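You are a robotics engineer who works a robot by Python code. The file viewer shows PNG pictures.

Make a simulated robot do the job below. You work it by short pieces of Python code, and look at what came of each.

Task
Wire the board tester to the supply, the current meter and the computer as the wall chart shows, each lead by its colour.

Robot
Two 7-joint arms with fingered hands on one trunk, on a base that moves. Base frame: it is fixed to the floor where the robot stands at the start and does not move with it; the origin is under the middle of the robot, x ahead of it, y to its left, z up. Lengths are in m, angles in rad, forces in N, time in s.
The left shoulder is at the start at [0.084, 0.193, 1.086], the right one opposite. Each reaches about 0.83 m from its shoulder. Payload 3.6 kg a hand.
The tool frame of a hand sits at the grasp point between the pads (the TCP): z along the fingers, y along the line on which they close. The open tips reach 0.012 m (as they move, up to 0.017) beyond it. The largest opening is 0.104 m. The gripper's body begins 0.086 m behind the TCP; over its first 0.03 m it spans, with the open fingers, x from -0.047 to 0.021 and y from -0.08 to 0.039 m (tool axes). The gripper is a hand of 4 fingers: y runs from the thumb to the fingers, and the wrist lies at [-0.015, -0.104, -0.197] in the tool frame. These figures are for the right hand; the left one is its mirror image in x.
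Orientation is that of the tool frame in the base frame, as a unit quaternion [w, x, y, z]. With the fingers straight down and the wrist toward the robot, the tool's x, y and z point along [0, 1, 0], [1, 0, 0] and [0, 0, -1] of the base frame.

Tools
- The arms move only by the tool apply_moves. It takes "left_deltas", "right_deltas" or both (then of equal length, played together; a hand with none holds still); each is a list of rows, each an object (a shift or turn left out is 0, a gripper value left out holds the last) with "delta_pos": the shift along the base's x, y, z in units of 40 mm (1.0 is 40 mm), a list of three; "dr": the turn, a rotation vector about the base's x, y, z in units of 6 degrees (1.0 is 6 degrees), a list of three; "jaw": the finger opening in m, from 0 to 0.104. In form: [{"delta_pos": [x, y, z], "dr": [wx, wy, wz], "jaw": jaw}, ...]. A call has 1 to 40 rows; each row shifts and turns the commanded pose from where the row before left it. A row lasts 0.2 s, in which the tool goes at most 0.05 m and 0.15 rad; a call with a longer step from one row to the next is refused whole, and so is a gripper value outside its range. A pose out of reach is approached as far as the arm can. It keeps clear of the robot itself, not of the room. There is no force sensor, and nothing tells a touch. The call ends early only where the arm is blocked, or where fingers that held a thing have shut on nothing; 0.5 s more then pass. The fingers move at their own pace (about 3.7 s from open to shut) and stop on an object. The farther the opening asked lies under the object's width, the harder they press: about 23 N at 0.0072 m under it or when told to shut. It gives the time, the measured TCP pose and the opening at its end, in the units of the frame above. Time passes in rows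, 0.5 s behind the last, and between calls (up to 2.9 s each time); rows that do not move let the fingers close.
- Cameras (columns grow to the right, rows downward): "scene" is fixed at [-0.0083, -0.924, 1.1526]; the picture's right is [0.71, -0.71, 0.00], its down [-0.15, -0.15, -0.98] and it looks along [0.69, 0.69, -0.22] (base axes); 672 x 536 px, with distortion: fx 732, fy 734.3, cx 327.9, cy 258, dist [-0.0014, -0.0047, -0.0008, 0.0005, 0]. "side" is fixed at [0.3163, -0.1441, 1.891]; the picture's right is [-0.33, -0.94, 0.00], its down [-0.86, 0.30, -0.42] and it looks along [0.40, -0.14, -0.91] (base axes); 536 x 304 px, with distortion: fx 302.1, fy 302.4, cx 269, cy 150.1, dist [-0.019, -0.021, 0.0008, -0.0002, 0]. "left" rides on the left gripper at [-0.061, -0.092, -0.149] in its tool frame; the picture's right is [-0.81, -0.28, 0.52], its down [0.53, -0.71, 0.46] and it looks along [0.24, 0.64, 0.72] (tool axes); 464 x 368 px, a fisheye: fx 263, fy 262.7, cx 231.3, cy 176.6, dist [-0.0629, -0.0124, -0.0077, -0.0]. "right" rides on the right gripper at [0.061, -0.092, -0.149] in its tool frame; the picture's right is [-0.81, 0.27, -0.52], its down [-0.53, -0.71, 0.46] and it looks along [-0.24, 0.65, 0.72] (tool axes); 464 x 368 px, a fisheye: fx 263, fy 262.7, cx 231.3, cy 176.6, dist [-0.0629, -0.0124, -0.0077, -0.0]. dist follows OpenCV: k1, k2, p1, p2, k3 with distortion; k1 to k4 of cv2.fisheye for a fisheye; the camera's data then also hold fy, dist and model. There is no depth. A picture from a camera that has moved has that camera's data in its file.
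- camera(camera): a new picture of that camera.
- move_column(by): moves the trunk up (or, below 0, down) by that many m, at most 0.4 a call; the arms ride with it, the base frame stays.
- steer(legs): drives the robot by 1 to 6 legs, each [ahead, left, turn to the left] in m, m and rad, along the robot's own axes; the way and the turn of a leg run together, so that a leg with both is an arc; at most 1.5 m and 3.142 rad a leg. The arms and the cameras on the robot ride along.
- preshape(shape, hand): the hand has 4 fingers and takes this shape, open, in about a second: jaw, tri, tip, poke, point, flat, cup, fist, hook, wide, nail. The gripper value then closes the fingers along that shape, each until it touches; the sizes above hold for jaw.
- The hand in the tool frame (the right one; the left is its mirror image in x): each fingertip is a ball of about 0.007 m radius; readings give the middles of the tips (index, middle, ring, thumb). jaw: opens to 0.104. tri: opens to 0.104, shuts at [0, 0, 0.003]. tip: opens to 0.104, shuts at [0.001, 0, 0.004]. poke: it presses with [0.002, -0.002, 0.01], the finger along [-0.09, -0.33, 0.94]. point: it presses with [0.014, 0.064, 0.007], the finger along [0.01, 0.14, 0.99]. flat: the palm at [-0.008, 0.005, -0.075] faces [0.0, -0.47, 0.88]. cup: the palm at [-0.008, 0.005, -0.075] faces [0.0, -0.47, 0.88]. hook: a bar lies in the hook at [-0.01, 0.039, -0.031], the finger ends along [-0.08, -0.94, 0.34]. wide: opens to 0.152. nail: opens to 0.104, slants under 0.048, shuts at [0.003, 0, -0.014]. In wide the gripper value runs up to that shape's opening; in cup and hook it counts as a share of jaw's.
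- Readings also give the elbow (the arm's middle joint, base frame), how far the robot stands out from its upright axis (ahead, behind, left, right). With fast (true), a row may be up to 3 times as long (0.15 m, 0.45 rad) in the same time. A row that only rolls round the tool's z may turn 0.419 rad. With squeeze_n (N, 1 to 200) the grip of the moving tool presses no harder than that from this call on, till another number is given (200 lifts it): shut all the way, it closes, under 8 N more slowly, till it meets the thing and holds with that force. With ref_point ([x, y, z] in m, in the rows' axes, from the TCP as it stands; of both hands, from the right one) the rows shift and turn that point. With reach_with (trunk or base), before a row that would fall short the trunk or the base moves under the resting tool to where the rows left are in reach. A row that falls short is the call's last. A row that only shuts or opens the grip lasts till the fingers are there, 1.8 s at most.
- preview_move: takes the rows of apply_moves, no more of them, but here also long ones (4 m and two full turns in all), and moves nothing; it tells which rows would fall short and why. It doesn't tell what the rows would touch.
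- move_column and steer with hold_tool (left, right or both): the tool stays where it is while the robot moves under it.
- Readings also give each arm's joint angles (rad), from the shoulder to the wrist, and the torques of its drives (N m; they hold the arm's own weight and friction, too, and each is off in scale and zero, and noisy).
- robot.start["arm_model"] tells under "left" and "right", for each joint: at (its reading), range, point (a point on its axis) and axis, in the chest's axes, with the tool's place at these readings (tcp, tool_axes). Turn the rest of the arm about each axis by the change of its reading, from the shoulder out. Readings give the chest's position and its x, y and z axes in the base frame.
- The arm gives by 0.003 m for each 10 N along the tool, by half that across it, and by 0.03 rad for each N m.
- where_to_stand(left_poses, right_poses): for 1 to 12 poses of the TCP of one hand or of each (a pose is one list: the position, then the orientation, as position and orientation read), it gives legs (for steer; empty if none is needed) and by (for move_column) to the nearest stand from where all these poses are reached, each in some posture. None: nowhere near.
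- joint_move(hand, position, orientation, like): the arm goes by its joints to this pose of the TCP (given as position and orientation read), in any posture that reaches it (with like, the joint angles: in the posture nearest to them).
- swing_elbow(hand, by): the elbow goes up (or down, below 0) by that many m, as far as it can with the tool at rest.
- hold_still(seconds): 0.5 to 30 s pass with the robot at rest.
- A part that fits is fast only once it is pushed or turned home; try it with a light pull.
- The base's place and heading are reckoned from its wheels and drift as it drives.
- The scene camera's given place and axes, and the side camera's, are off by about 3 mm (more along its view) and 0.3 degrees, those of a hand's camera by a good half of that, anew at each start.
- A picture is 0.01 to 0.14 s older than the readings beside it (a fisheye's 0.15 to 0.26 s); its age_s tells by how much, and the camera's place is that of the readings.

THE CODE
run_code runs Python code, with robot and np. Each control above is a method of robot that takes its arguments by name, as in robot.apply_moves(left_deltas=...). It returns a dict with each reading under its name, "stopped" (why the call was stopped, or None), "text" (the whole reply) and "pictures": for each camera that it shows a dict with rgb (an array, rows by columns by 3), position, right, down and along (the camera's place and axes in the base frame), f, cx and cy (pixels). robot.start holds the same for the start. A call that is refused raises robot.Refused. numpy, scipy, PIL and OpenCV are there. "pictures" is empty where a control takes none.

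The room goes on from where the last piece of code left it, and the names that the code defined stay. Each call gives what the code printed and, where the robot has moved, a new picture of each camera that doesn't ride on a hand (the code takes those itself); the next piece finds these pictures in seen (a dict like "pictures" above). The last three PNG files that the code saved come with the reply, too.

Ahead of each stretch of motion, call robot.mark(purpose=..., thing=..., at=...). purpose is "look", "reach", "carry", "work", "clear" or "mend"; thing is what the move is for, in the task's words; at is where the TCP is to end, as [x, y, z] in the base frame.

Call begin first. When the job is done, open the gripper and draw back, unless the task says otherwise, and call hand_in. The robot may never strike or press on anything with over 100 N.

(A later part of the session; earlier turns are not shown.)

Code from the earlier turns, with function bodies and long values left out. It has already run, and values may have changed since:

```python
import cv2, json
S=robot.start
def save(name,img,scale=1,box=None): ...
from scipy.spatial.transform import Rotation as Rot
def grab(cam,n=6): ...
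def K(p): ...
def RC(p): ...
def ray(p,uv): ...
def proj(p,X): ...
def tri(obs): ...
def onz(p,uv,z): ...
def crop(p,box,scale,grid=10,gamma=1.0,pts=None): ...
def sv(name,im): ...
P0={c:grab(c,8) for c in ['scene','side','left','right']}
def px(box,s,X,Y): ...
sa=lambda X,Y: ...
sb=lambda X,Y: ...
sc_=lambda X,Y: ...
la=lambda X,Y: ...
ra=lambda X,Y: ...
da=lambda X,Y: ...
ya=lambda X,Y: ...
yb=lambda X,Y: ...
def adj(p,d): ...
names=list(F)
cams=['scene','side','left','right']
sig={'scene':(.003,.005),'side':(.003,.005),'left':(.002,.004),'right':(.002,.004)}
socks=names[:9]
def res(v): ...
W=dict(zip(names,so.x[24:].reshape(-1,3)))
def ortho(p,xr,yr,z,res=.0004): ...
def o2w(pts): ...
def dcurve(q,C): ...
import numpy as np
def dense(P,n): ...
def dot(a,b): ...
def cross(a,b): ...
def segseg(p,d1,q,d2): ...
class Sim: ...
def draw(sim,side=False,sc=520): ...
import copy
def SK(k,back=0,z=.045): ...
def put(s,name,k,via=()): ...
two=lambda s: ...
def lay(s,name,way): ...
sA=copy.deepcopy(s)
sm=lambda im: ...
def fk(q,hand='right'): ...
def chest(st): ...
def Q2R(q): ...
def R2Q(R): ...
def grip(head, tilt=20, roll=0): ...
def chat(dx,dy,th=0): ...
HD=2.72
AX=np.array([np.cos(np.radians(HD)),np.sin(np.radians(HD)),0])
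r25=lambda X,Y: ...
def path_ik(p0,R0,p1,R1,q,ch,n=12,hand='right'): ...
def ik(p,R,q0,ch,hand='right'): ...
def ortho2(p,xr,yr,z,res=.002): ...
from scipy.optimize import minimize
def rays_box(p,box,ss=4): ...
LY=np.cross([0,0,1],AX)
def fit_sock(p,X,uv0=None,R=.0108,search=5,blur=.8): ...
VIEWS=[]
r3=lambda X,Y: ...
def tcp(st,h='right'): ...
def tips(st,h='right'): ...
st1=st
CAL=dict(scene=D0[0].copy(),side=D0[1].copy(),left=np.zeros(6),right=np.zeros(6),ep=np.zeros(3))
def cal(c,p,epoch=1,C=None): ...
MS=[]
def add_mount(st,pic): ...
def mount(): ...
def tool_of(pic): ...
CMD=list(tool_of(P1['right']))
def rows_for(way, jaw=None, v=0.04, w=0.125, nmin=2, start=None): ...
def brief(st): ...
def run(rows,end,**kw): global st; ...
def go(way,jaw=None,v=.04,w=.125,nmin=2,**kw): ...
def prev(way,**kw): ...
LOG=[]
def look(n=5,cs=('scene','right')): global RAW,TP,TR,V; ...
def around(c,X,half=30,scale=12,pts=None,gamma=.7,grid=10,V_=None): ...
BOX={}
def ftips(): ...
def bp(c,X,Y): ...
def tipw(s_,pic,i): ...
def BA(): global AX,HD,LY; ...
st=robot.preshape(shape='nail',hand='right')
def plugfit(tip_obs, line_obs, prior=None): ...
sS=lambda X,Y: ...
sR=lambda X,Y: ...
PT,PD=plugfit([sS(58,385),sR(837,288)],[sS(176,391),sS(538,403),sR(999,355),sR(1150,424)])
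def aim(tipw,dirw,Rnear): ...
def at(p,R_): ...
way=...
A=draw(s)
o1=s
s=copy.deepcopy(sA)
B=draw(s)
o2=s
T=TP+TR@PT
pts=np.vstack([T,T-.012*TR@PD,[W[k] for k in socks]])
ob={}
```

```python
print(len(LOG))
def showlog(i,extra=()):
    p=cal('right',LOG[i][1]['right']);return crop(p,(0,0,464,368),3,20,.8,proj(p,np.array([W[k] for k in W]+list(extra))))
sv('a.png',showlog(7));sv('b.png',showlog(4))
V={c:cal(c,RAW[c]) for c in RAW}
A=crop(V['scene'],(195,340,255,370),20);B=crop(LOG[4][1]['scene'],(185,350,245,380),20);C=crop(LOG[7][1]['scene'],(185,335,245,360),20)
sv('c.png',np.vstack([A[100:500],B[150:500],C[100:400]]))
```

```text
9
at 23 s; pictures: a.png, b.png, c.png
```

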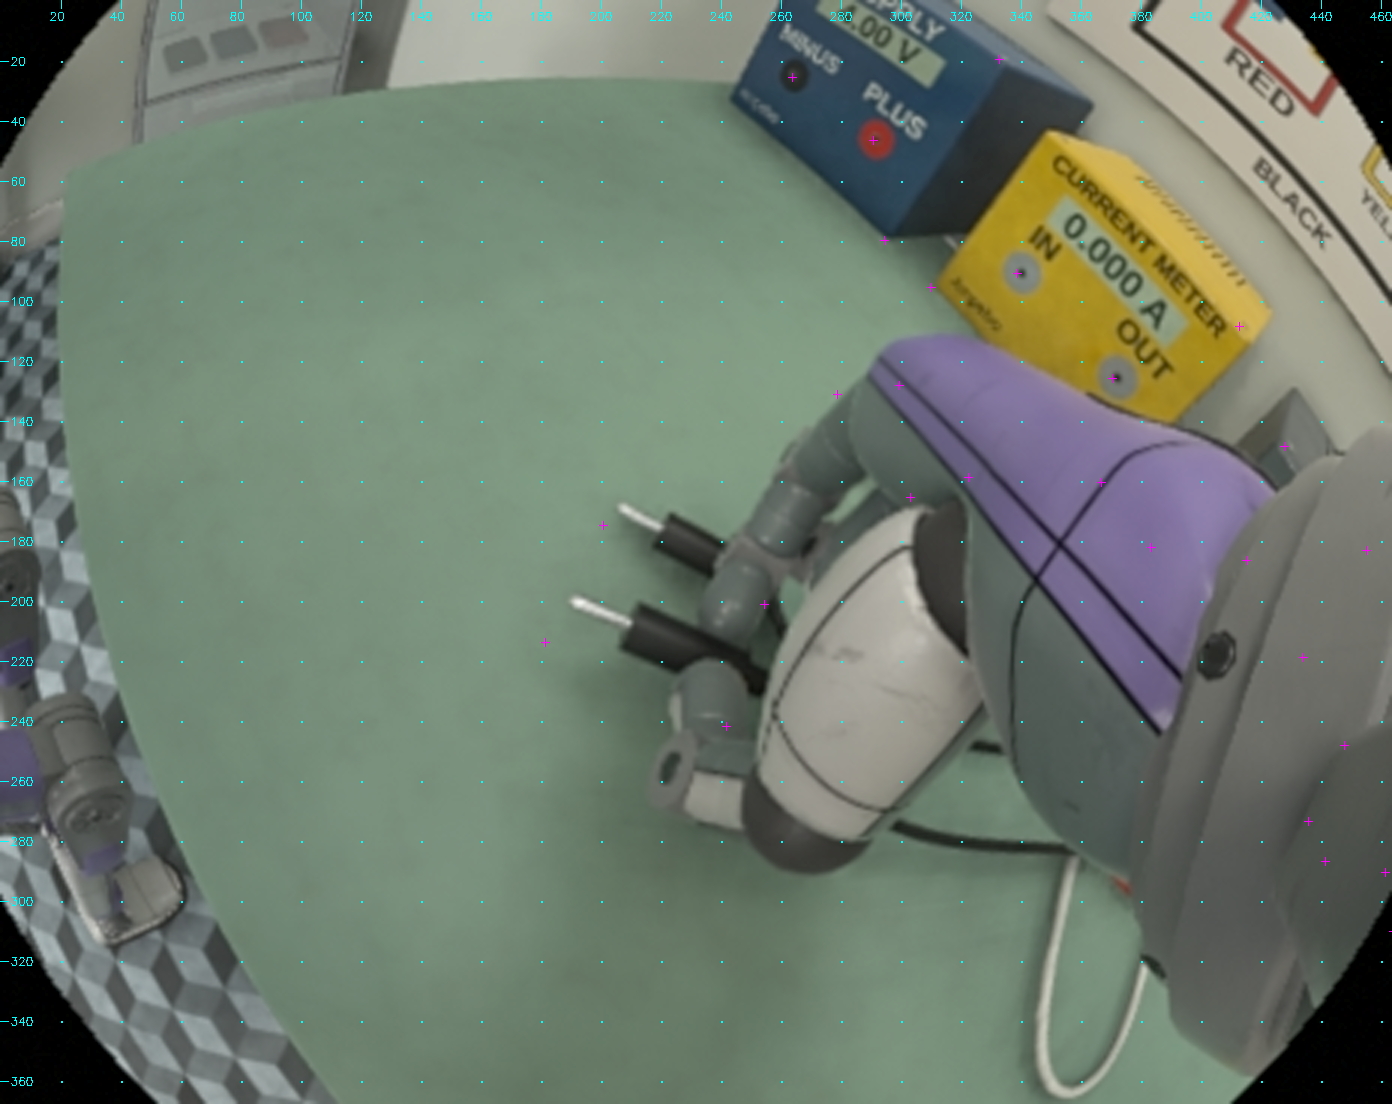

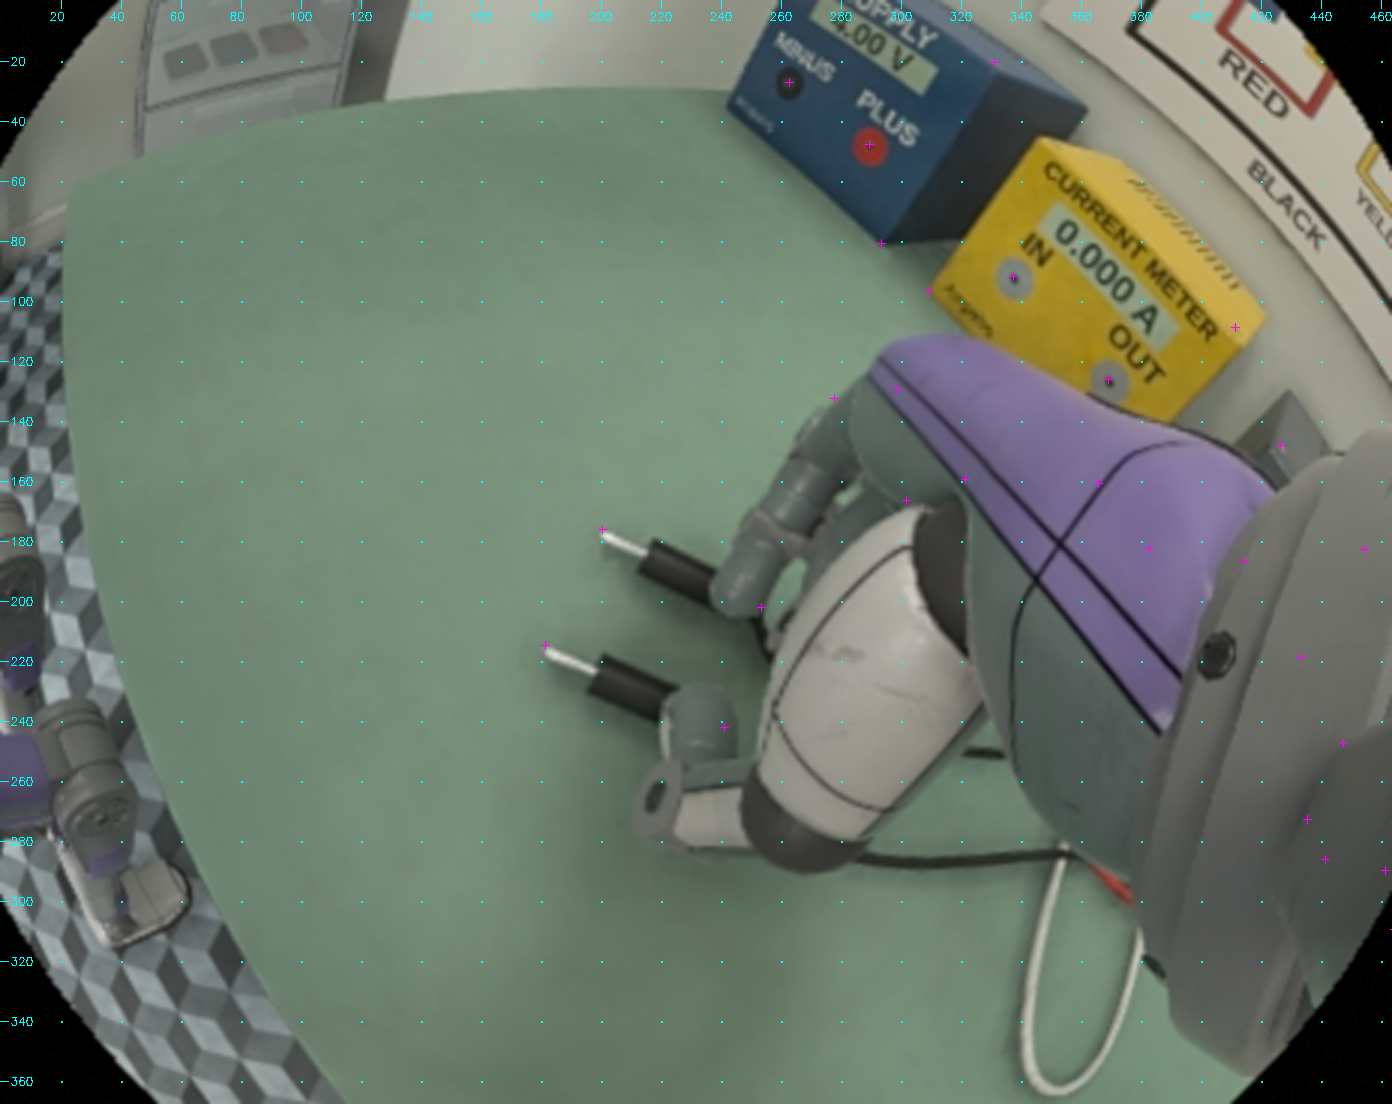

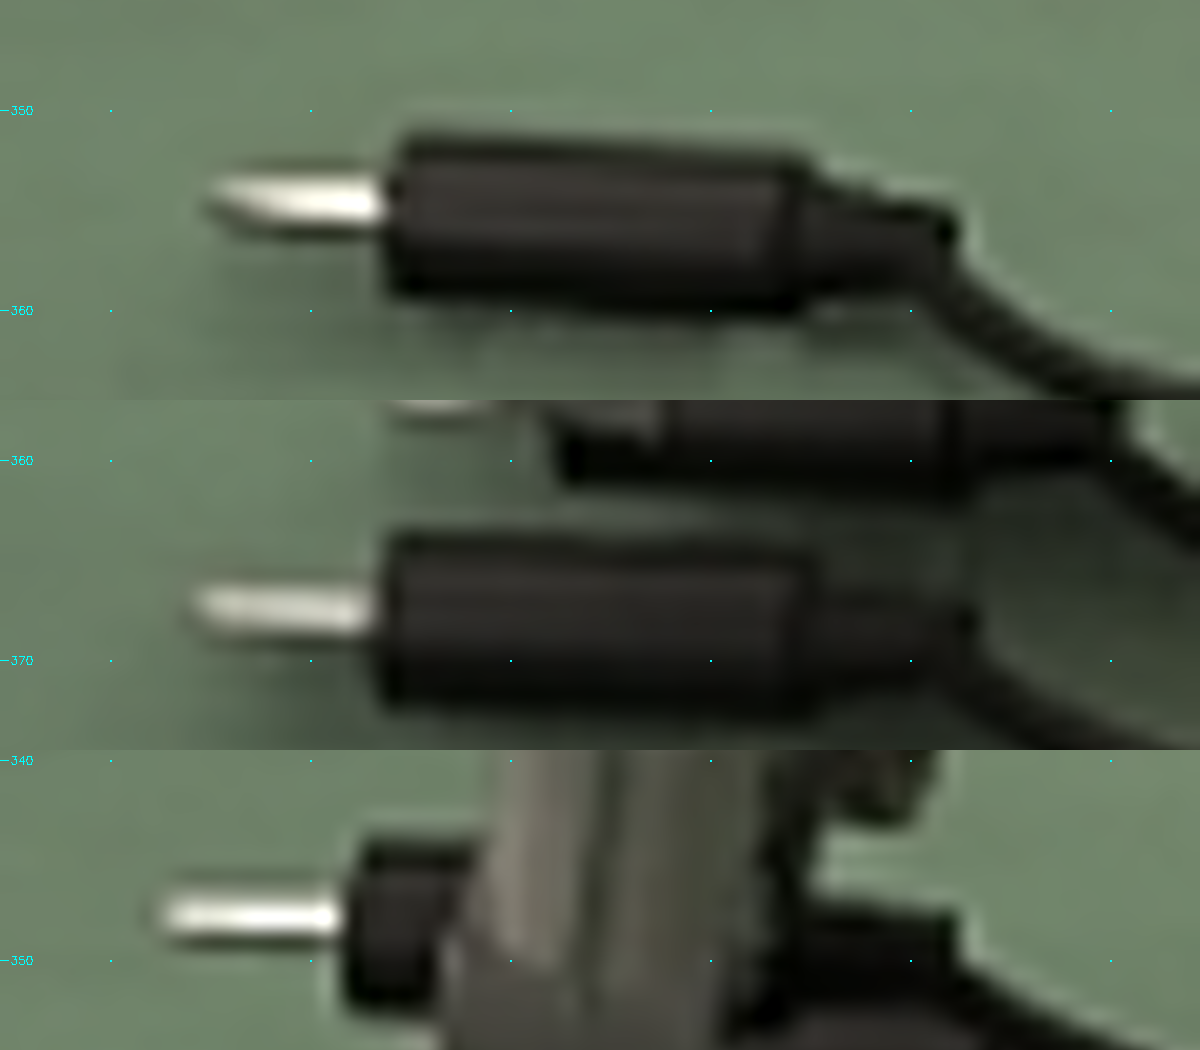

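```python
MT,MR=mount();print(MT,np.mean([m[0] for m in MS],0),np.std([m[0] for m in MS],0))
def slim(p): return {k:v for k,v in p.items()}
OBS0={'scene':VIEWS[0][3],'side':VIEWS[1][3]}
HV={} # hand views: id -> dict(c,pic,ep,ob,st)
for i,(s_,key) in zip(range(2,8),[(S,'l0'),(S,'r0'),(st1,'r1'),(st1,'l1'),(LOG[0][0],0),(LOG[8][0],8)]):
    c,p,ep,ob=VIEWS[i];HV[key]=dict(c=c,pic=p,ep=ep,ob=dict(ob),st=s_,d=np.zeros(6))
def addview(i,ob): HV[i]=dict(c='right',pic=LOG[i][1]['right'],ep=1,ob=ob,st=LOG[i][0],d=np.zeros(6))
for i in(4,7):
    p=cal('right',LOG[i][1]['right']);addview(i,{k:(fit_sock(p,W[k],search=2)[0],.15 if k!='m_out' else .4) for k in socks[:4]})
W['k2b_tip']=W['k2_tip'].copy();W['k1b_tip']=W['k1_tip']+[.007,.003,0]
OBS0['scene']['k1b_tip']=(px((195,340),20,205,297),.3);OBS0['scene']['k2b_tip']=(px((185,350),20,186,352),.3)
HV[4]['ob'].update(k1_tip=(r3(601,533),.4),k2b_tip=(r3(544,651),.4));HV[7]['ob']['k1b_tip']=(r3(617.5,507),.4)
INH={'tip':dict(x=PT.copy(),hand=np.array([189.2,199.3]),scene=[(7,px((185,335),20,155,266))])}
CB=dict(scene=np.zeros(6),side=np.zeros(6),left=CAL['left'].copy(),right=CAL['right'].copy(),ep=CAL['ep'].copy())
def expm(v): return cv2.Rodrigues(np.array(v,float))[0]
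def fproj(p,o,M,X):
    c=(X-o)@M;k=p['dist']
    if p['model']=='fisheye':
        r=np.hypot(c[:,0],c[:,1])+1e-12;th=np.arctan2(r,c[:,2]);g=th*(1+k[0]*th**2+k[1]*th**4+k[2]*th**6+k[3]*th**8)/r;x,y=c[:,0]*g,c[:,1]*g
    else:
        a,b=c[:,0]/c[:,2],c[:,1]/c[:,2];r2=a*a+b*b;g=1+k[0]*r2+k[1]*r2*r2;x=a*g+2*k[2]*a*b+k[3]*(r2+2*a*a);y=b*g+k[2]*(r2+2*b*b)+2*k[3]*a*b
    return np.stack([p['f']*x+p['cx'],p['fy']*y+p['cy']],1)
def setpose(p,o,M): q=dict(p);q['position']=o;q['right'],q['down'],q['along']=M.T;return q
RC0={c:RC(P0[c]) for c in('scene','side')}
def fixedpose(c,C):
    E=expm([0,0,C['ep'][2]]);return E@(P0[c]['position']+C[c][:3])+[*C['ep'][:2],0],E@expm(C[c][3:])@RC0[c]
def handpose(h,d,C):
    if 'RC' not in h: h['RC']=RC(h['pic']);h['tcp']=tcp(h['st'])
    o=h['pic']['position']+d[:3];M=expm(d[3:])@h['RC'];Rt=M@MR.T;pt=o-Rt@MT
    o=o+M@C[h['c']][:3];M=M@expm(C[h['c']][3:])
    if h['ep']==0: E=expm([0,0,C['ep'][2]]);o=E@o+[*C['ep'][:2],0];M=E@M
    return o,M,pt,Rt
def BA2(show=True):
    global AX,LY,HD,BAS
    nm=list(W);hk_=list(HV);ih=list(INH);n1=27+3*len(nm);n2=n1+6*len(hk_)
    pk=lambda ob:([nm.index(k) for k in ob],np.array([o[0] for o in ob.values()]).reshape(-1,2),np.array([o[1] for o in ob.values()]).reshape(-1,1))
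    PK={k:pk(o) for k,o in OBS0.items()};PK.update({k:pk(h['ob']) for k,h in HV.items()})
    ii=[j for j,k in enumerate(nm) if k.endswith('_tip') or k.endswith('_end')]
    def un(v): return dict(scene=v[:6],side=v[6:12],left=v[12:18],right=v[18:24],ep=v[24:27]),v[27:n1].reshape(-1,3),v[n1:n2].reshape(-1,6),v[n2:].reshape(-1,3)
    def res(v,show=False):
        C,X,D,I=un(v);r=[];PS={}
        for c in OBS0:
            PS[c]=fixedpose(c,C);idx,uv,s_=PK[c];e=fproj(P0[c],*PS[c],X[idx])-uv;r.append((e/s_).ravel())
            if show: print(c,'rms %.2f'%np.sqrt((e**2).mean()),end='; ')
        for k,d in zip(hk_,D):
            h=HV[k];PS[k]=o,M,pt,Rt=handpose(h,d,C);idx,uv,s_=PK[k];e=fproj(h['pic'],o,M,X[idx])-uv;r.append((e/s_).ravel())
            r+=[d[:3]/.0005,d[3:]/.002]
            if h['c']=='right': r+=[(pt-h['tcp'][0])/.0006,cv2.Rodrigues(Rt@h['tcp'][1].T)[0].ravel()/.0025]
            if show and len(e): print(k,'rms %.2f'%np.sqrt((e**2).mean()),end='; ')
        for k,x in zip(ih,I):
            o,M,pt,Rt=PS['r1'];e=fproj(P0['right'],o,M,(pt+Rt@x)[None])[0]-INH[k]['hand'];r.append(e/.3)
            for vi,uv in INH[k]['scene']:
                e2=fproj(P0['scene'],*PS['scene'],(PS[vi][2]+PS[vi][3]@x)[None])[0]-uv;r.append(e2/[.4,.2])
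                if show and k==ih[-1]: print('inhand',k,np.round(e,2),np.round(e2,2),end='; ')
        for c in cams: r+= [C[c][:3]/sig[c][0],C[c][3:]/sig[c][1]]
        r.append(C['ep']/[.005,.005,.01]);r.append((X[:9,2]-X[:9,2].mean())/.0001)
        r.append((X[1:8,0]-X[0,0]-(X[1:8,1]-X[0,1])*(X[8,0]-X[0,0])/(X[8,1]-X[0,1]))/.0001)
        r.append((X[ii,2]-X[ii,2].mean())/.0002)
        return np.concatenate(r)
    v=np.r_[CB['scene'],CB['side'],CB['left'],CB['right'],CB['ep'],np.ravel([W[k] for k in nm]),np.ravel([HV[k]['d'] for k in hk_]),np.ravel([INH[k]['x'] for k in ih])]
    for it in range(5):
        r=res(v);w=1/(1+(r/2)**2)**.25
        if it in(0,2): J=np.array([(res(v+1e-5*e)-r)/1e-5 for e in np.eye(len(v))]).T
        v=v-np.linalg.lstsq(J*w[:,None],r*w,rcond=None)[0]
    r=res(v,show);C,X,D,I=un(v);CB.update(C);W.update(zip(nm,X))
    for k,d in zip(hk_,D): HV[k]['d']=d
    for k,x in zip(ih,I): INH[k]['x']=x
    sl=np.polyfit(X[:9,1],X[:9,0],1)[0];HD=np.degrees(np.arctan(-sl));AX=np.array([np.cos(np.radians(HD)),np.sin(np.radians(HD)),0]);LY=np.cross([0,0,1],AX)
    for c in OBS0:
        o,M=fixedpose(c,C);CAL[c]=np.r_[o-P0[c]['position'],Rot.from_matrix(M@RC0[c].T).as_rotvec()]
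    for c in('left','right','ep'): CAL[c]=C[c]
    BAS=(v,np.linalg.inv(J.T@J),un,nm,hk_,ih)
    if show: print('\nrms',np.sqrt(np.mean(r**2)),'HD',HD,CB)
def gap(vi,sock,key='tip'):
    v,cov,un,nm,hk_,ih=BAS
    def f(v):
        C,X,D,I=un(v);o,M,pt,Rt=handpose(HV[vi],D[hk_.index(vi)],C);return np.array([AX,LY,[0,0,1]])@(X[nm.index(sock)]-pt-Rt@I[ih.index(key)])
    g=f(v);J=np.array([(f(v+1e-6*e)-g)/1e-6 for e in np.eye(len(v))]).T;print('socket-tip (ahead,left,up) mm',np.round(g*1e3,2),'sd',np.round(np.sqrt(np.diag(J@cov@J.T))*1e3,2));return g
BA2()
for k in socks+['k2_tip']: print(k,W[k])
print(INH['tip']['x']);g=gap(8,'t_minus')
print([np.round(np.linalg.norm(W[a_]-W[b_])*1e3,1) for a_,b_ in zip(socks,socks[1:])])
```

```text
[ 0.0606 -0.0915 -0.1493] [ 0.0605 -0.0911 -0.1494] [0.0006 0.0006 0.0007]
scene rms 0.19; side rms 0.39; l0 rms 0.24; r0 rms 0.27; r1 rms 0.27; l1 rms 0.14; 0 rms 0.21; 8 rms 0.40; 4 rms 0.17; 7 rms 0.26; inhand tip [ 0.08 -0.  ] [-0.27  0.02]; 
rms 0.5819497286222529 HD 3.007931290512806 {'scene': array([ 0.0032,  0.0034, -0.0021,  0.0002, -0.0014,  0.0037]), 'side': array([ 0.0007, -0.0007, -0.0002, -0.0018, -0.0039, -0.0007]), 'left': array([ 0.0009, -0.0004,  0.0012,  0.0007,  0.0015,  0.0018]), 'right': array([-0.0017, -0.0001, -0.0025, -0.0024, -0.0038, -0.0035]), 'ep': array([0.0012, 0.001 , 0.0026])}
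s_minus [0.776  0.078  0.8475]
s_plus [0.7797 0.0086 0.8476]
m_in [ 0.7854 -0.1006  0.8476]
m_out [ 0.7891 -0.1702  0.8476]
t_plus [ 0.7949 -0.2825  0.8475]
t_minus [ 0.7982 -0.3441  0.8476]
t_data [ 0.8014 -0.4061  0.8476]
c_usb [ 0.8074 -0.5185  0.8476]
c_aux [ 0.811  -0.5881  0.8476]
k2_tip [ 0.5027 -0.165   0.8084]
[ 0.0364 -0.0041 -0.0077]
socket-tip (ahead,left,up) mm [ 55.44  -0.4  -13.26] sd [0.29 0.6  0.81]
[np.float64(69.6), np.float64(109.4), np.float64(69.6), np.float64(112.5), np.float64(61.7), np.float64(62.1), np.float64(112.5), np.float64(69.7)]
at 23 s; pictures: none, as the robot has not moved
```

```python
PT=INH['tip']['x'].copy()
B3=lambda g:g[0]*AX+g[1]*LY+np.array([0,0,g[2]])
go([(CMD[0]+B3([g[0]*.55,g[1],g[2]*.85]),None),(CMD[0]+B3(g-[.004,0,0]),None)],v=.02)
look();i=len(LOG)-1
T=TP+TR@PT
pts=np.vstack([T,T-.012*TR@PD,T-.051*TR@PD,[W[k] for k in names[:16]]])
sv('a.png',crop(V['right'],(0,0,464,368),3,20,.7,proj(V['right'],pts)))
sv('b.png',np.hstack([around('scene',T,30,12,pts),around('right',T-.01*AX,45,8,pts)]))
```

```text
t 24.3 stopped None pos [0.7588, -0.3457, 0.8363] w 0.0053 q [1.391, 0.99, -0.576, 1.391, 0.436, -1.852, 1.813] tips [0.0038, 0.0087, -0.0136] [0.0032, -0.0136, -0.0155] tq [13.18, 6.72, 8.82, 3.38, -0.71, 0.09, 0.03] chest [0.1869, 0.0858, 1.0981]
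tool [ 0.7604 -0.3468  0.8375] -cmd mm [0.8 2.3 1.6] deg [0.01 0.14 0.22] read-tool [-1.6  1.1 -1.2]
at 24 s; pictures: scene, side, a.png, b.png
```

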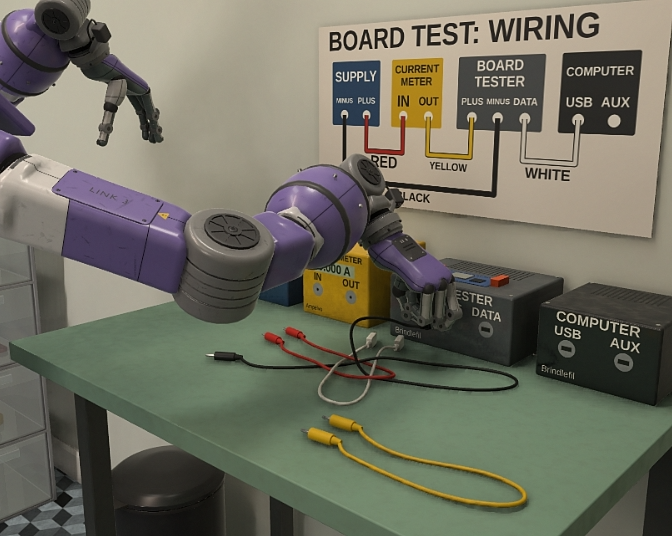

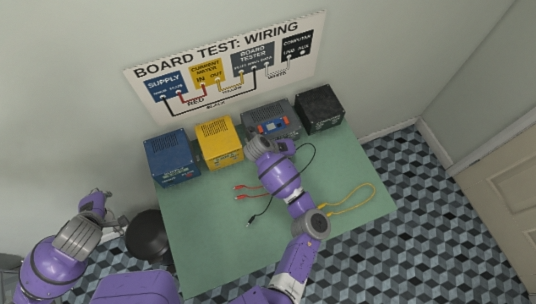

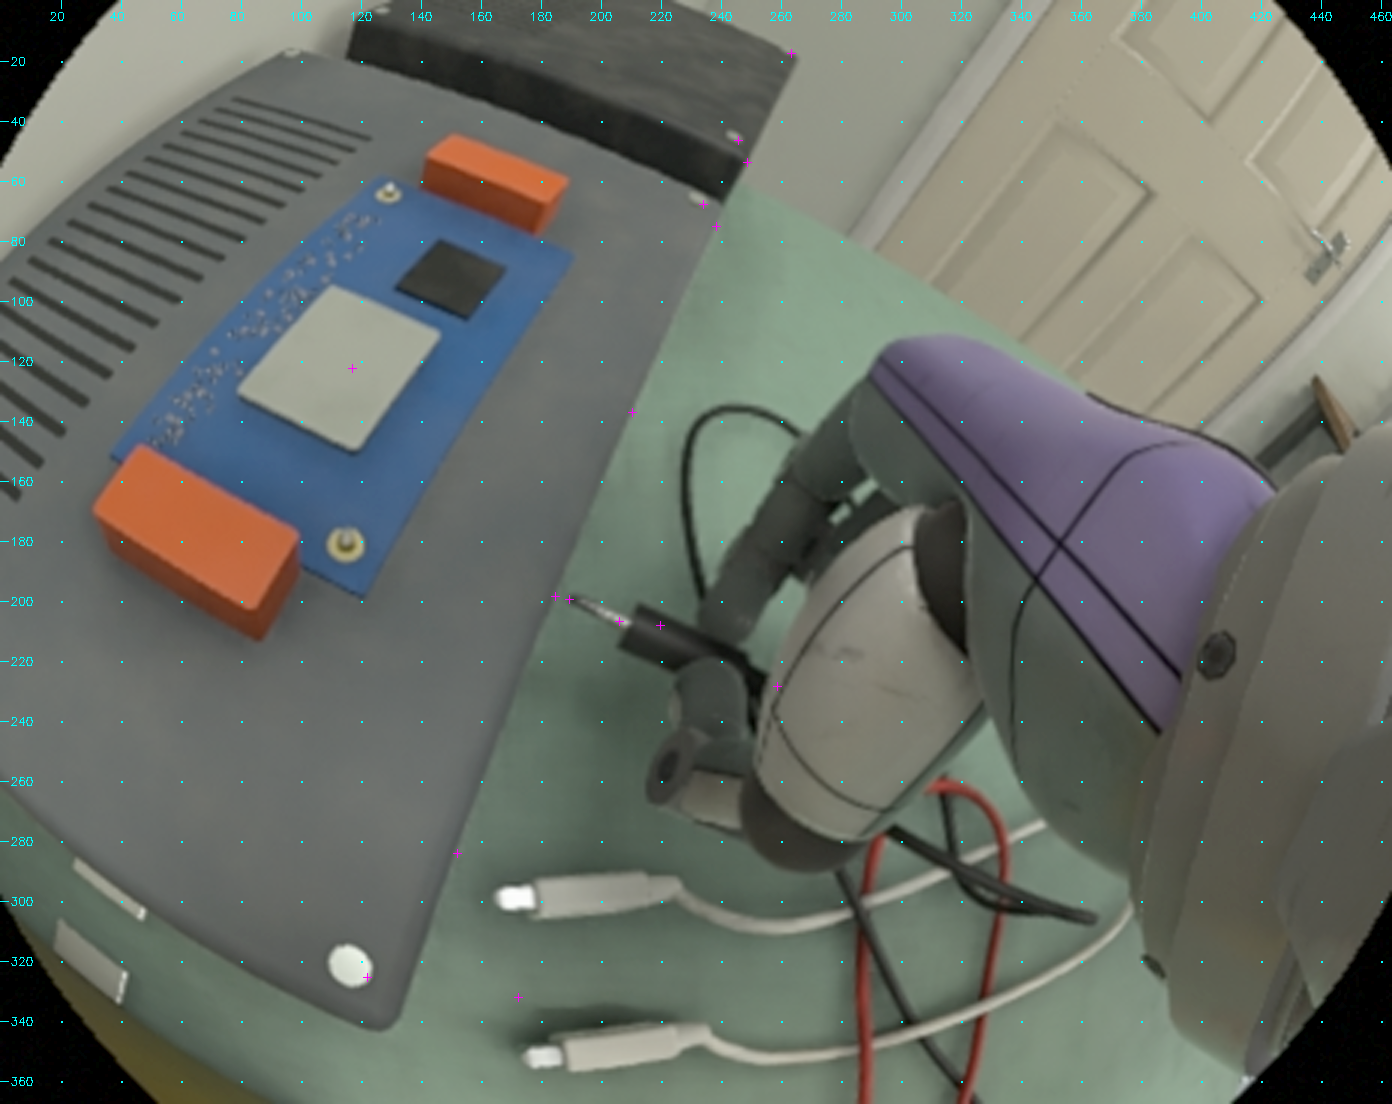

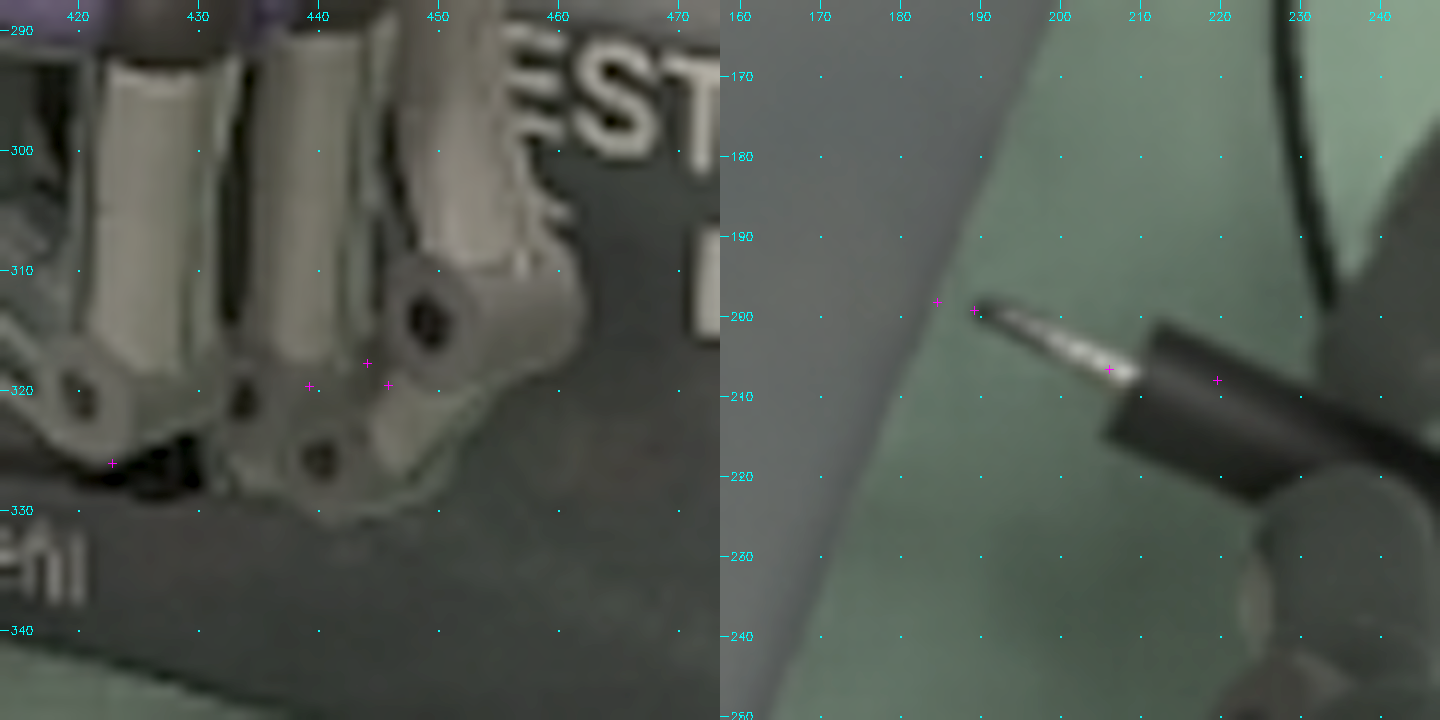

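```python
from scipy.ndimage import map_coordinates
def viewof(k):
    if k in OBS0: return setpose(P0[k],*fixedpose(k,CB))
    h=HV[k];o,M,_,_=handpose(h,h['d'],CB);return setpose(h['pic'],o,M)
def onplane(p,uv,X,n):
    o,d=ray(p,uv);return o+d*((X-o)@n)/(d@n)
def match(pa,uva,pb,X,n,rad=.008,search=10):
    # where the patch around uva of view pa (on the plane X,n) lies in view pb
    n=np.array(n,float);Xa=onplane(pa,uva,X,n);e1=np.cross(n,[.3,.5,.8]);e1/=np.linalg.norm(e1);e2=np.cross(n,e1)
    g=np.linspace(-rad,rad,21);A_,B_=np.meshgrid(g,g);m=A_**2+B_**2<=rad**2*1.01;Q=Xa+np.outer(A_[m],e1)+np.outer(B_[m],e2)
    ua=proj(pa,Q);ub=proj(pb,Q);fa=pa['rgb'].astype(np.float32);fb=pb['rgb'].astype(np.float32)
    sm_=lambda im,u:np.stack([map_coordinates(im[...,c],[u[:,1],u[:,0]],order=1,mode='nearest') for c in range(3)],1)
    T=sm_(fa,ua);T-=T.mean(0);T/=np.linalg.norm(T)
    def f(s):
        I=sm_(fb,ub+s);I-=I.mean(0);return 1-(T*I).sum()/(np.linalg.norm(I)+1e-6)
    s0=min((np.array([a,b],float) for a in range(-search,search+1) for b in range(-search,search+1)),key=f)
    r=minimize(f,s0,method='Nelder-Mead',options=dict(initial_simplex=[s0,s0+[.5,0],s0+[0,.5]],xatol=.01,fatol=1e-6))
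    return proj(pb,Xa)+r.x,1-r.fun
UP=np.array([0,0,1.]);v8=viewof(8);zt=W['scr_t_fl'][2];REF={}
for k,u,z in [('ring_l',(111,459),zt+.001),('ring_r',(219,176),zt+.001),('blk',(249,241),zt+.002),('brd_l',(116,499),zt),('brd_r',(365,216),zt),('scr_t_br',(184,62),zt),('chip_f',(132,384),zt+.002),('chip_r',(221,287),zt+.002)]:
    W[k]=onz(v8,r3(*u),z);HV[8]['ob'][k]=(r3(*u),.15);REF[k]=8
for k in('scr_t_fl','scr_t_fr','scr_c_fl'): REF[k]=8
ob={}
for k in REF:
    uv,c=match(v8,HV[8]['ob'][k][0],V['right'],W[k],UP,.005 if k[:3]!='blk' else .012);print(k,np.round(uv-proj(V['right'],W[k]),1),round(c,2))
    if c>.8: ob[k]=(uv,.2)
addview(9,ob)
INH2={'pip':[(8,px((390,290),12,452,299)),(9,px(BOX['scene'][0],12,428,323))],'dip':[(8,px((390,290),12,344,444)),(9,px(BOX['scene'][0],12,321,459))],'rpip':[(8,px((390,290),12,86,381)),(9,px(BOX['scene'][0],12,82,398))]}
srcBA=None
def handpose(h,d,C):
    if 'RC' not in h: h['RC']=RC(h['pic']);h['tcp']=tcp(h['st'])
    o=h['pic']['position']+d[:3]*2;M=expm(d[3:])@h['RC'];Rt=M@MR.T;pt=o-Rt@MT
    o=o+M@C[h['c']][:3];M=M@expm(C[h['c']][3:])
    if h['ep']==0: E=expm([0,0,C['ep'][2]]);o=E@o+[*C['ep'][:2],0];M=E@M
    return o,M,pt,Rt
BA2();g8=gap(8,'t_minus');g=gap(9,'t_minus');print(W['t_minus'],W['k2_tip'],INH['tip']['x'])
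def toolof(k): return handpose(HV[k],HV[k]['d'],CB)[2:]
sc=viewof('scene')
for k,o in INH2.items():
    p8,R8=toolof(8);p9,R9=toolof(9);X=onplane(sc,o[0][1],p8-.04*LY,LY);print(k,proj(sc,p9+R9@R8.T@(X-p8))-o[1][1])
def fkw(s_):
    a,b,_=fk(s_['right_joint angles']);c,R_=chest(s_);return c+R_@a,R_@b
for k in (0,4,7,8,9): print(k,'fk-tool',np.round((fkw(HV[k]['st'])[0]-toolof(k)[0])*1e3,1),'read-tool',np.round((tcp(HV[k]['st'])[0]-toolof(k)[0])*1e3,1),HV[k]['d'])
print('cmd',np.round((CMD[0]-toolof(9)[0])*1e3,1))
for k,(uv,_) in HV[8]['ob'].items(): print(k,np.round(proj(viewof(8),W[k])-uv,2),end=' ')
```

```text
ring_l [-4.7 -4.2] 0.96
ring_r [-1.8 -2.2] 0.89
blk [-3.6 -3. ] 0.98
brd_l [-4.5 -4.1] 0.96
brd_r [-3.  -2.6] 0.97
scr_t_br [-1.1 -1.1] 0.93
chip_f [-3.5 -3.9] 0.99
chip_r [-3.  -3.1] 0.99
scr_t_fl [-5.6 -3.5] 0.99
scr_t_fr [-1.8 -1.8] 0.98
scr_c_fl [-1.5 -1.3] 0.98
scene rms 0.19; side rms 0.40; l0 rms 0.24; r0 rms 0.27; r1 rms 0.26; l1 rms 0.15; 0 rms 0.19; 8 rms 0.26; 4 rms 0.17; 7 rms 0.25; 9 rms 0.03; inhand tip [ 0.09 -0.  ] [-0.33  0.02]; 
rms 0.5479261790855933 HD 2.988306859406386 {'scene': array([ 0.0031,  0.0028, -0.0023,  0.0003, -0.0014,  0.0037]), 'side': array([ 0.0006, -0.0007,  0.0002, -0.0018, -0.0041, -0.0009]), 'left': array([ 0.0006, -0.0003,  0.001 ,  0.0009,  0.0014,  0.0019]), 'right': array([-0.0015, -0.0002, -0.0022, -0.0026, -0.004 , -0.0034]), 'ep': array([0.0012, 0.0012, 0.0025])}
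socket-tip (ahead,left,up) mm [ 55.54  -0.66 -13.78] sd [0.28 0.62 0.86]
socket-tip (ahead,left,up) mm [ 4.86 -1.72 -2.76] sd [0.29 0.62 0.85]
[ 0.7985 -0.3443  0.8473] [ 0.5029 -0.1649  0.8081] [ 0.0363 -0.0039 -0.0078]
pip [-0.2137 -0.4202]
dip [ 0.367  -0.1773]
rpip [ 0.664  -0.1167]
0 fk-tool [ 0.6 -0.4  0.7] read-tool [-0.1  0.5 -0.5] [-0.0002 -0.0001  0.0002 -0.0003 -0.0015 -0.0012]
4 fk-tool [ 0.1 -0.   0.6] read-tool [ 0.  -0.9 -0.3] [ 0.0001 -0.0001  0.0002  0.0011 -0.0006  0.001 ]
7 fk-tool [1.3 0.4 1.6] read-tool [-0.4 -0.8  0.9] [-0.0004  0.0001 -0.0004 -0.0005  0.002  -0.0004]
8 fk-tool [-0.8 -0.5  0.1] read-tool [-0.5 -0.2  0.8] [ 0.0002  0.0001  0.0004  0.0009  0.0007 -0.0012]
9 fk-tool [ 0.8 -0.6 -1.1] read-tool [-0.   0.5 -0.6] [-0.0008  0.0003 -0.0003 -0.0005  0.0003  0.0001]
cmd [ 0.8 -2.9 -1. ]
t_plus [ 0.03 -0.01] t_minus [0.22 0.07] t_data [-0.22  0.2 ] c_usb [-0.02  0.02] scr_t_fl [-0.03 -0.08] scr_t_fr [0.04 0.18] scr_c_fl [-0.1   0.01] chip [-1.02 -0.95] ring_l [-0.  0.] ring_r [ 0.   -0.03] blk [-0.    0.01] brd_l [-0.02  0.04] brd_r [-0.    0.01] scr_t_br [0.   0.03] chip_f [ 0.02 -0.07] chip_r [-0.    0.01]
at 24 s; pictures: none, as the robot has not moved
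```

```python
robot.mark(purpose='work',thing='push black plug into board tester MINUS',at=(CMD[0]+B3([.019,-.0015,-.0023])).tolist())
def track(i,prevk=None,keys=None,search=8,thr=.85):
    ob={};p=cal('right',LOG[i][1]['right'])
    for k in (keys or REF):
        u=proj(p,W[k])
        if not(6<u[0]<458 and 6<u[1]<362): continue
        rk=prevk if prevk is not None and k in HV[prevk]['ob'] else REF[k]
        uv,c=match(viewof(rk),HV[rk]['ob'][k][0],p,W[k],NRM.get(k,UP),RAD.get(k,.005),search)
        if c>thr: ob[k]=(uv,.2)
    return ob
NRM={};RAD={'blk':.012}
def scene_shift(i,j,X,half=12):
    # picture shift of the hand between two looks, seen by the scene camera
    u=np.round(proj(viewof('scene'),X)).astype(int);A=LOG[i][1]['scene']['rgb'].mean(2);B=LOG[j][1]['scene']['rgb'].mean(2)
    gx,gy=np.meshgrid(np.arange(u[0]-half,u[0]+half),np.arange(u[1]-half,u[1]+half));T=A[gy,gx];T=T-T.mean()
    def f(s):
        I=map_coordinates(B,[gy+s[1],gx+s[0]],order=3);I=I-I.mean();return 1-(T*I).sum()/np.linalg.norm(T)/np.linalg.norm(I)
    s0=proj(viewof('scene'),X+toolof(j)[0]-toolof(i)[0])-proj(viewof('scene'),X)
    r=minimize(f,s0,method='Nelder-Mead',options=dict(initial_simplex=[s0,s0+[.5,0],s0+[0,.5]],xatol=.02,fatol=1e-5));print('scene shift',np.round(r.x,2),'expected',np.round(s0,2),'corr',round(1-r.fun,2))
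go([(CMD[0]+B3([.0027,-.0015,-.0023]),None)],nmin=1)
look();i=len(LOG)-1;addview(i,track(i,9));BA2(False);g=gap(i,'t_minus');gap(9,'t_minus')
print('fk',np.round((fkw(st)[0]-fkw(LOG[9][0])[0])*1e3,1));scene_shift(9,i,TP+TR@[-.015,.04,-.05])
T=TP+TR@PT
sv('b.png',np.hstack([around('scene',T,30,12),around('right',T-.01*AX,45,8,np.array([T]))]))
```

```text
t 25.0 stopped None pos [0.7612, -0.3484, 0.8344] w 0.0053 q [1.395, 0.983, -0.578, 1.372, 0.431, -1.838, 1.808] tips [0.0038, 0.0087, -0.0136] [0.0032, -0.0136, -0.0155] tq [12.82, 6.53, 9.33, 4.12, -0.59, 0.09, 0.08] chest [0.1869, 0.0858, 1.0981]
tool [ 0.7641 -0.348   0.8329] -cmd mm [ 1.7  2.5 -0.7] deg [-0.12  0.1   0.26] read-tool [-2.9 -0.4  1.5]
socket-tip (ahead,left,up) mm [ 0.66 -0.03 -0.35] sd [0.29 0.61 0.84]
socket-tip (ahead,left,up) mm [ 4.86 -1.65 -2.65] sd [0.29 0.61 0.84]
fk [ 3.  -1.2 -2.5]
scene shift [2.58 1.71] expected [2.85 1.29] corr 0.95
at 25 s; pictures: scene, side, b.png
```

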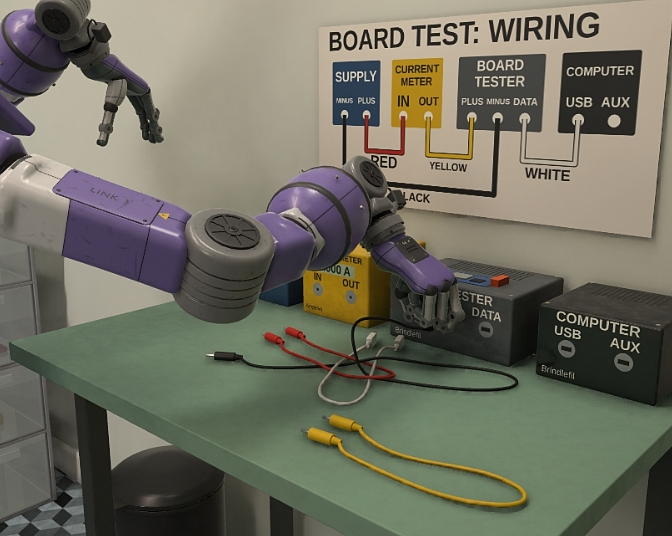

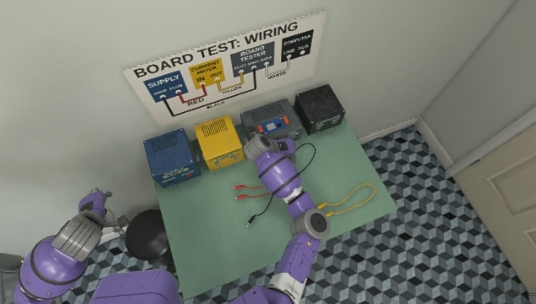

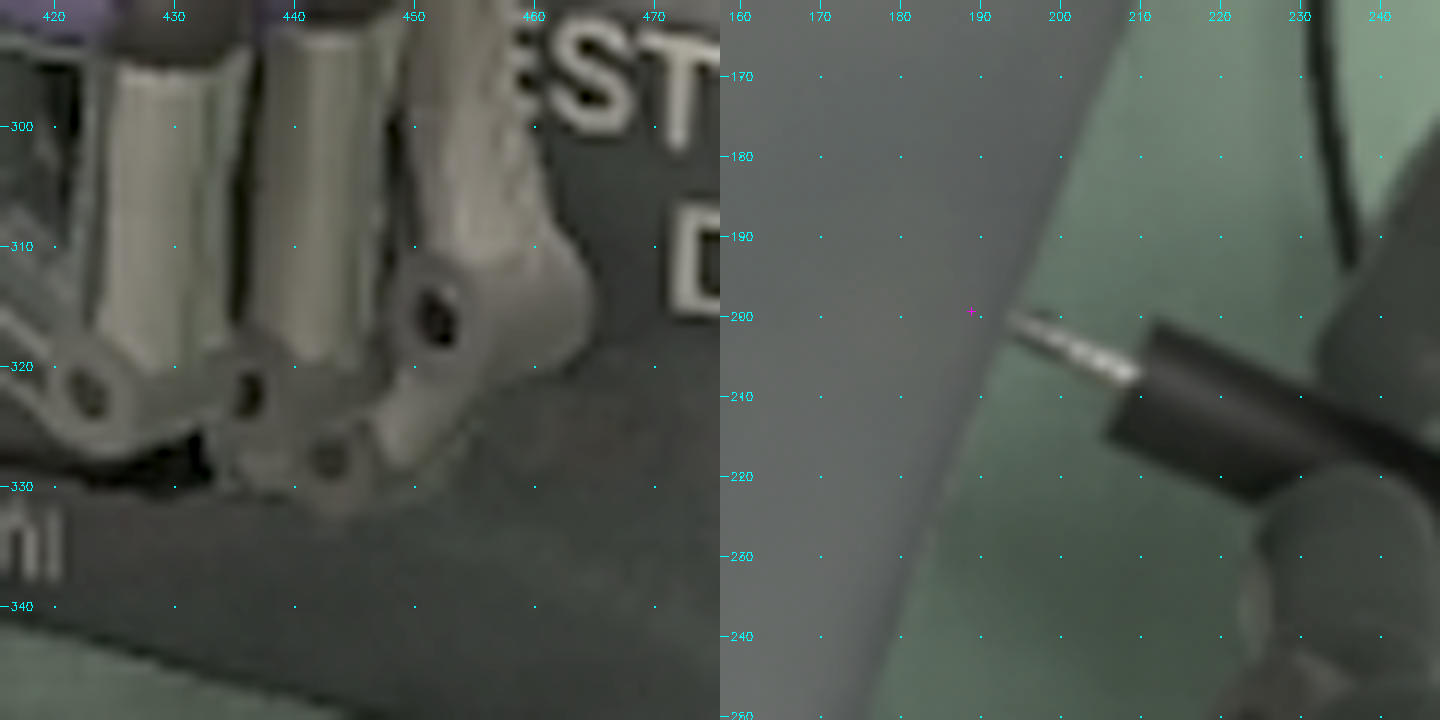

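```python
def hpx(x):
    o,M,pt,Rt=handpose(HV['r1'],HV['r1']['d'],CB);return fproj(P0['right'],o,M,np.atleast_2d(pt+np.atleast_2d(x)@Rt.T))
def plug_shift(i,j):
    c=hpx(PT-.016*PD)[0];A=LOG[i][1]['right']['rgb'].astype(float);B=LOG[j][1]['right']['rgb'].astype(float)
    gx,gy=np.meshgrid(np.arange(-11,12),np.arange(-11,12));m=gx**2+gy**2<125;gx=gx[m]+int(c[0]);gy=gy[m]+int(c[1]);T=A[gy,gx];T=T-T.mean(0)
    def f(s):
        I=np.stack([map_coordinates(B[...,k],[gy+s[1],gx+s[0]],order=1) for k in range(3)],1);I=I-I.mean(0);return 1-(T*I).sum()/np.linalg.norm(T)/np.linalg.norm(I)
    s0=min((np.array([a,b],float) for a in range(-6,7) for b in range(-6,7)),key=f)
    r=minimize(f,s0,method='Nelder-Mead',options=dict(initial_simplex=[s0,s0+[.5,0],s0+[0,.5]],xatol=.02,fatol=1e-5));print('plug shift px',np.round(r.x,2),'corr',round(1-r.fun,2));return r.x
def force(s1,s0):
    q=np.array(s1['right_joint angles']);c,R_=chest(s1);J=np.array([(fk(q+1e-5*e)[0]-fk(q)[0])/1e-5 for e in np.eye(7)])@R_.T
    w=1/np.array([.4,.4,.35,.35,.08,.08,.05]);f=np.linalg.lstsq(J*w[:,None],(np.array(s1['right_joint torques'])-s0['right_joint torques'])*w,rcond=None)[0];print('push force est',np.round(f,1));return f
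def check(sock,ref,key='tip',img=True):
    look();i=len(LOG)-1;addview(i,track(i,ref));BA2(False);g=gap(i,sock,key)
    print('tracked',len(HV[i]['ob']),'fk since ref',np.round((fkw(st)[0]-fkw(LOG[ref][0])[0])*1e3,1));plug_shift(ref,i);force(st,LOG[ref][0])
    T=TP+TR@PT
    if img: sv('b.png',np.hstack([around('scene',T-.02*AX,30,12),around('right',T-.02*AX,45,8,np.array([T]))]))
    return g
go([(CMD[0]+B3([.004,0,0]),None)],v=.003)
g=check('t_minus',10)
```

```text
t 25.6 stopped None pos [0.7641, -0.3494, 0.833] w 0.0054 q [1.405, 0.976, -0.583, 1.354, 0.424, -1.833, 1.801] tips [0.0038, 0.0087, -0.0136] [0.0018, -0.0125, -0.0144] tq [13.52, 5.97, 8.89, 4.24, -0.76, 0.66, 0.1] chest [0.1865, 0.0858, 1.0981]
tool [ 0.7663 -0.3496  0.8332] -cmd mm [-0.1  0.7 -0.3] deg [-0.18  0.24  0.13] read-tool [-2.2  0.2 -0.2]
socket-tip (ahead,left,up) mm [-0.27  0.74  0.44] sd [0.29 0.61 0.84]
tracked 11 fk since ref [ 1.9 -1.4 -0.1]
plug shift px [ 0.12 -0.03] corr 1.0
push force est [ 2.7 -0.4 -0.5]
at 26 s; pictures: scene, side, b.png
```

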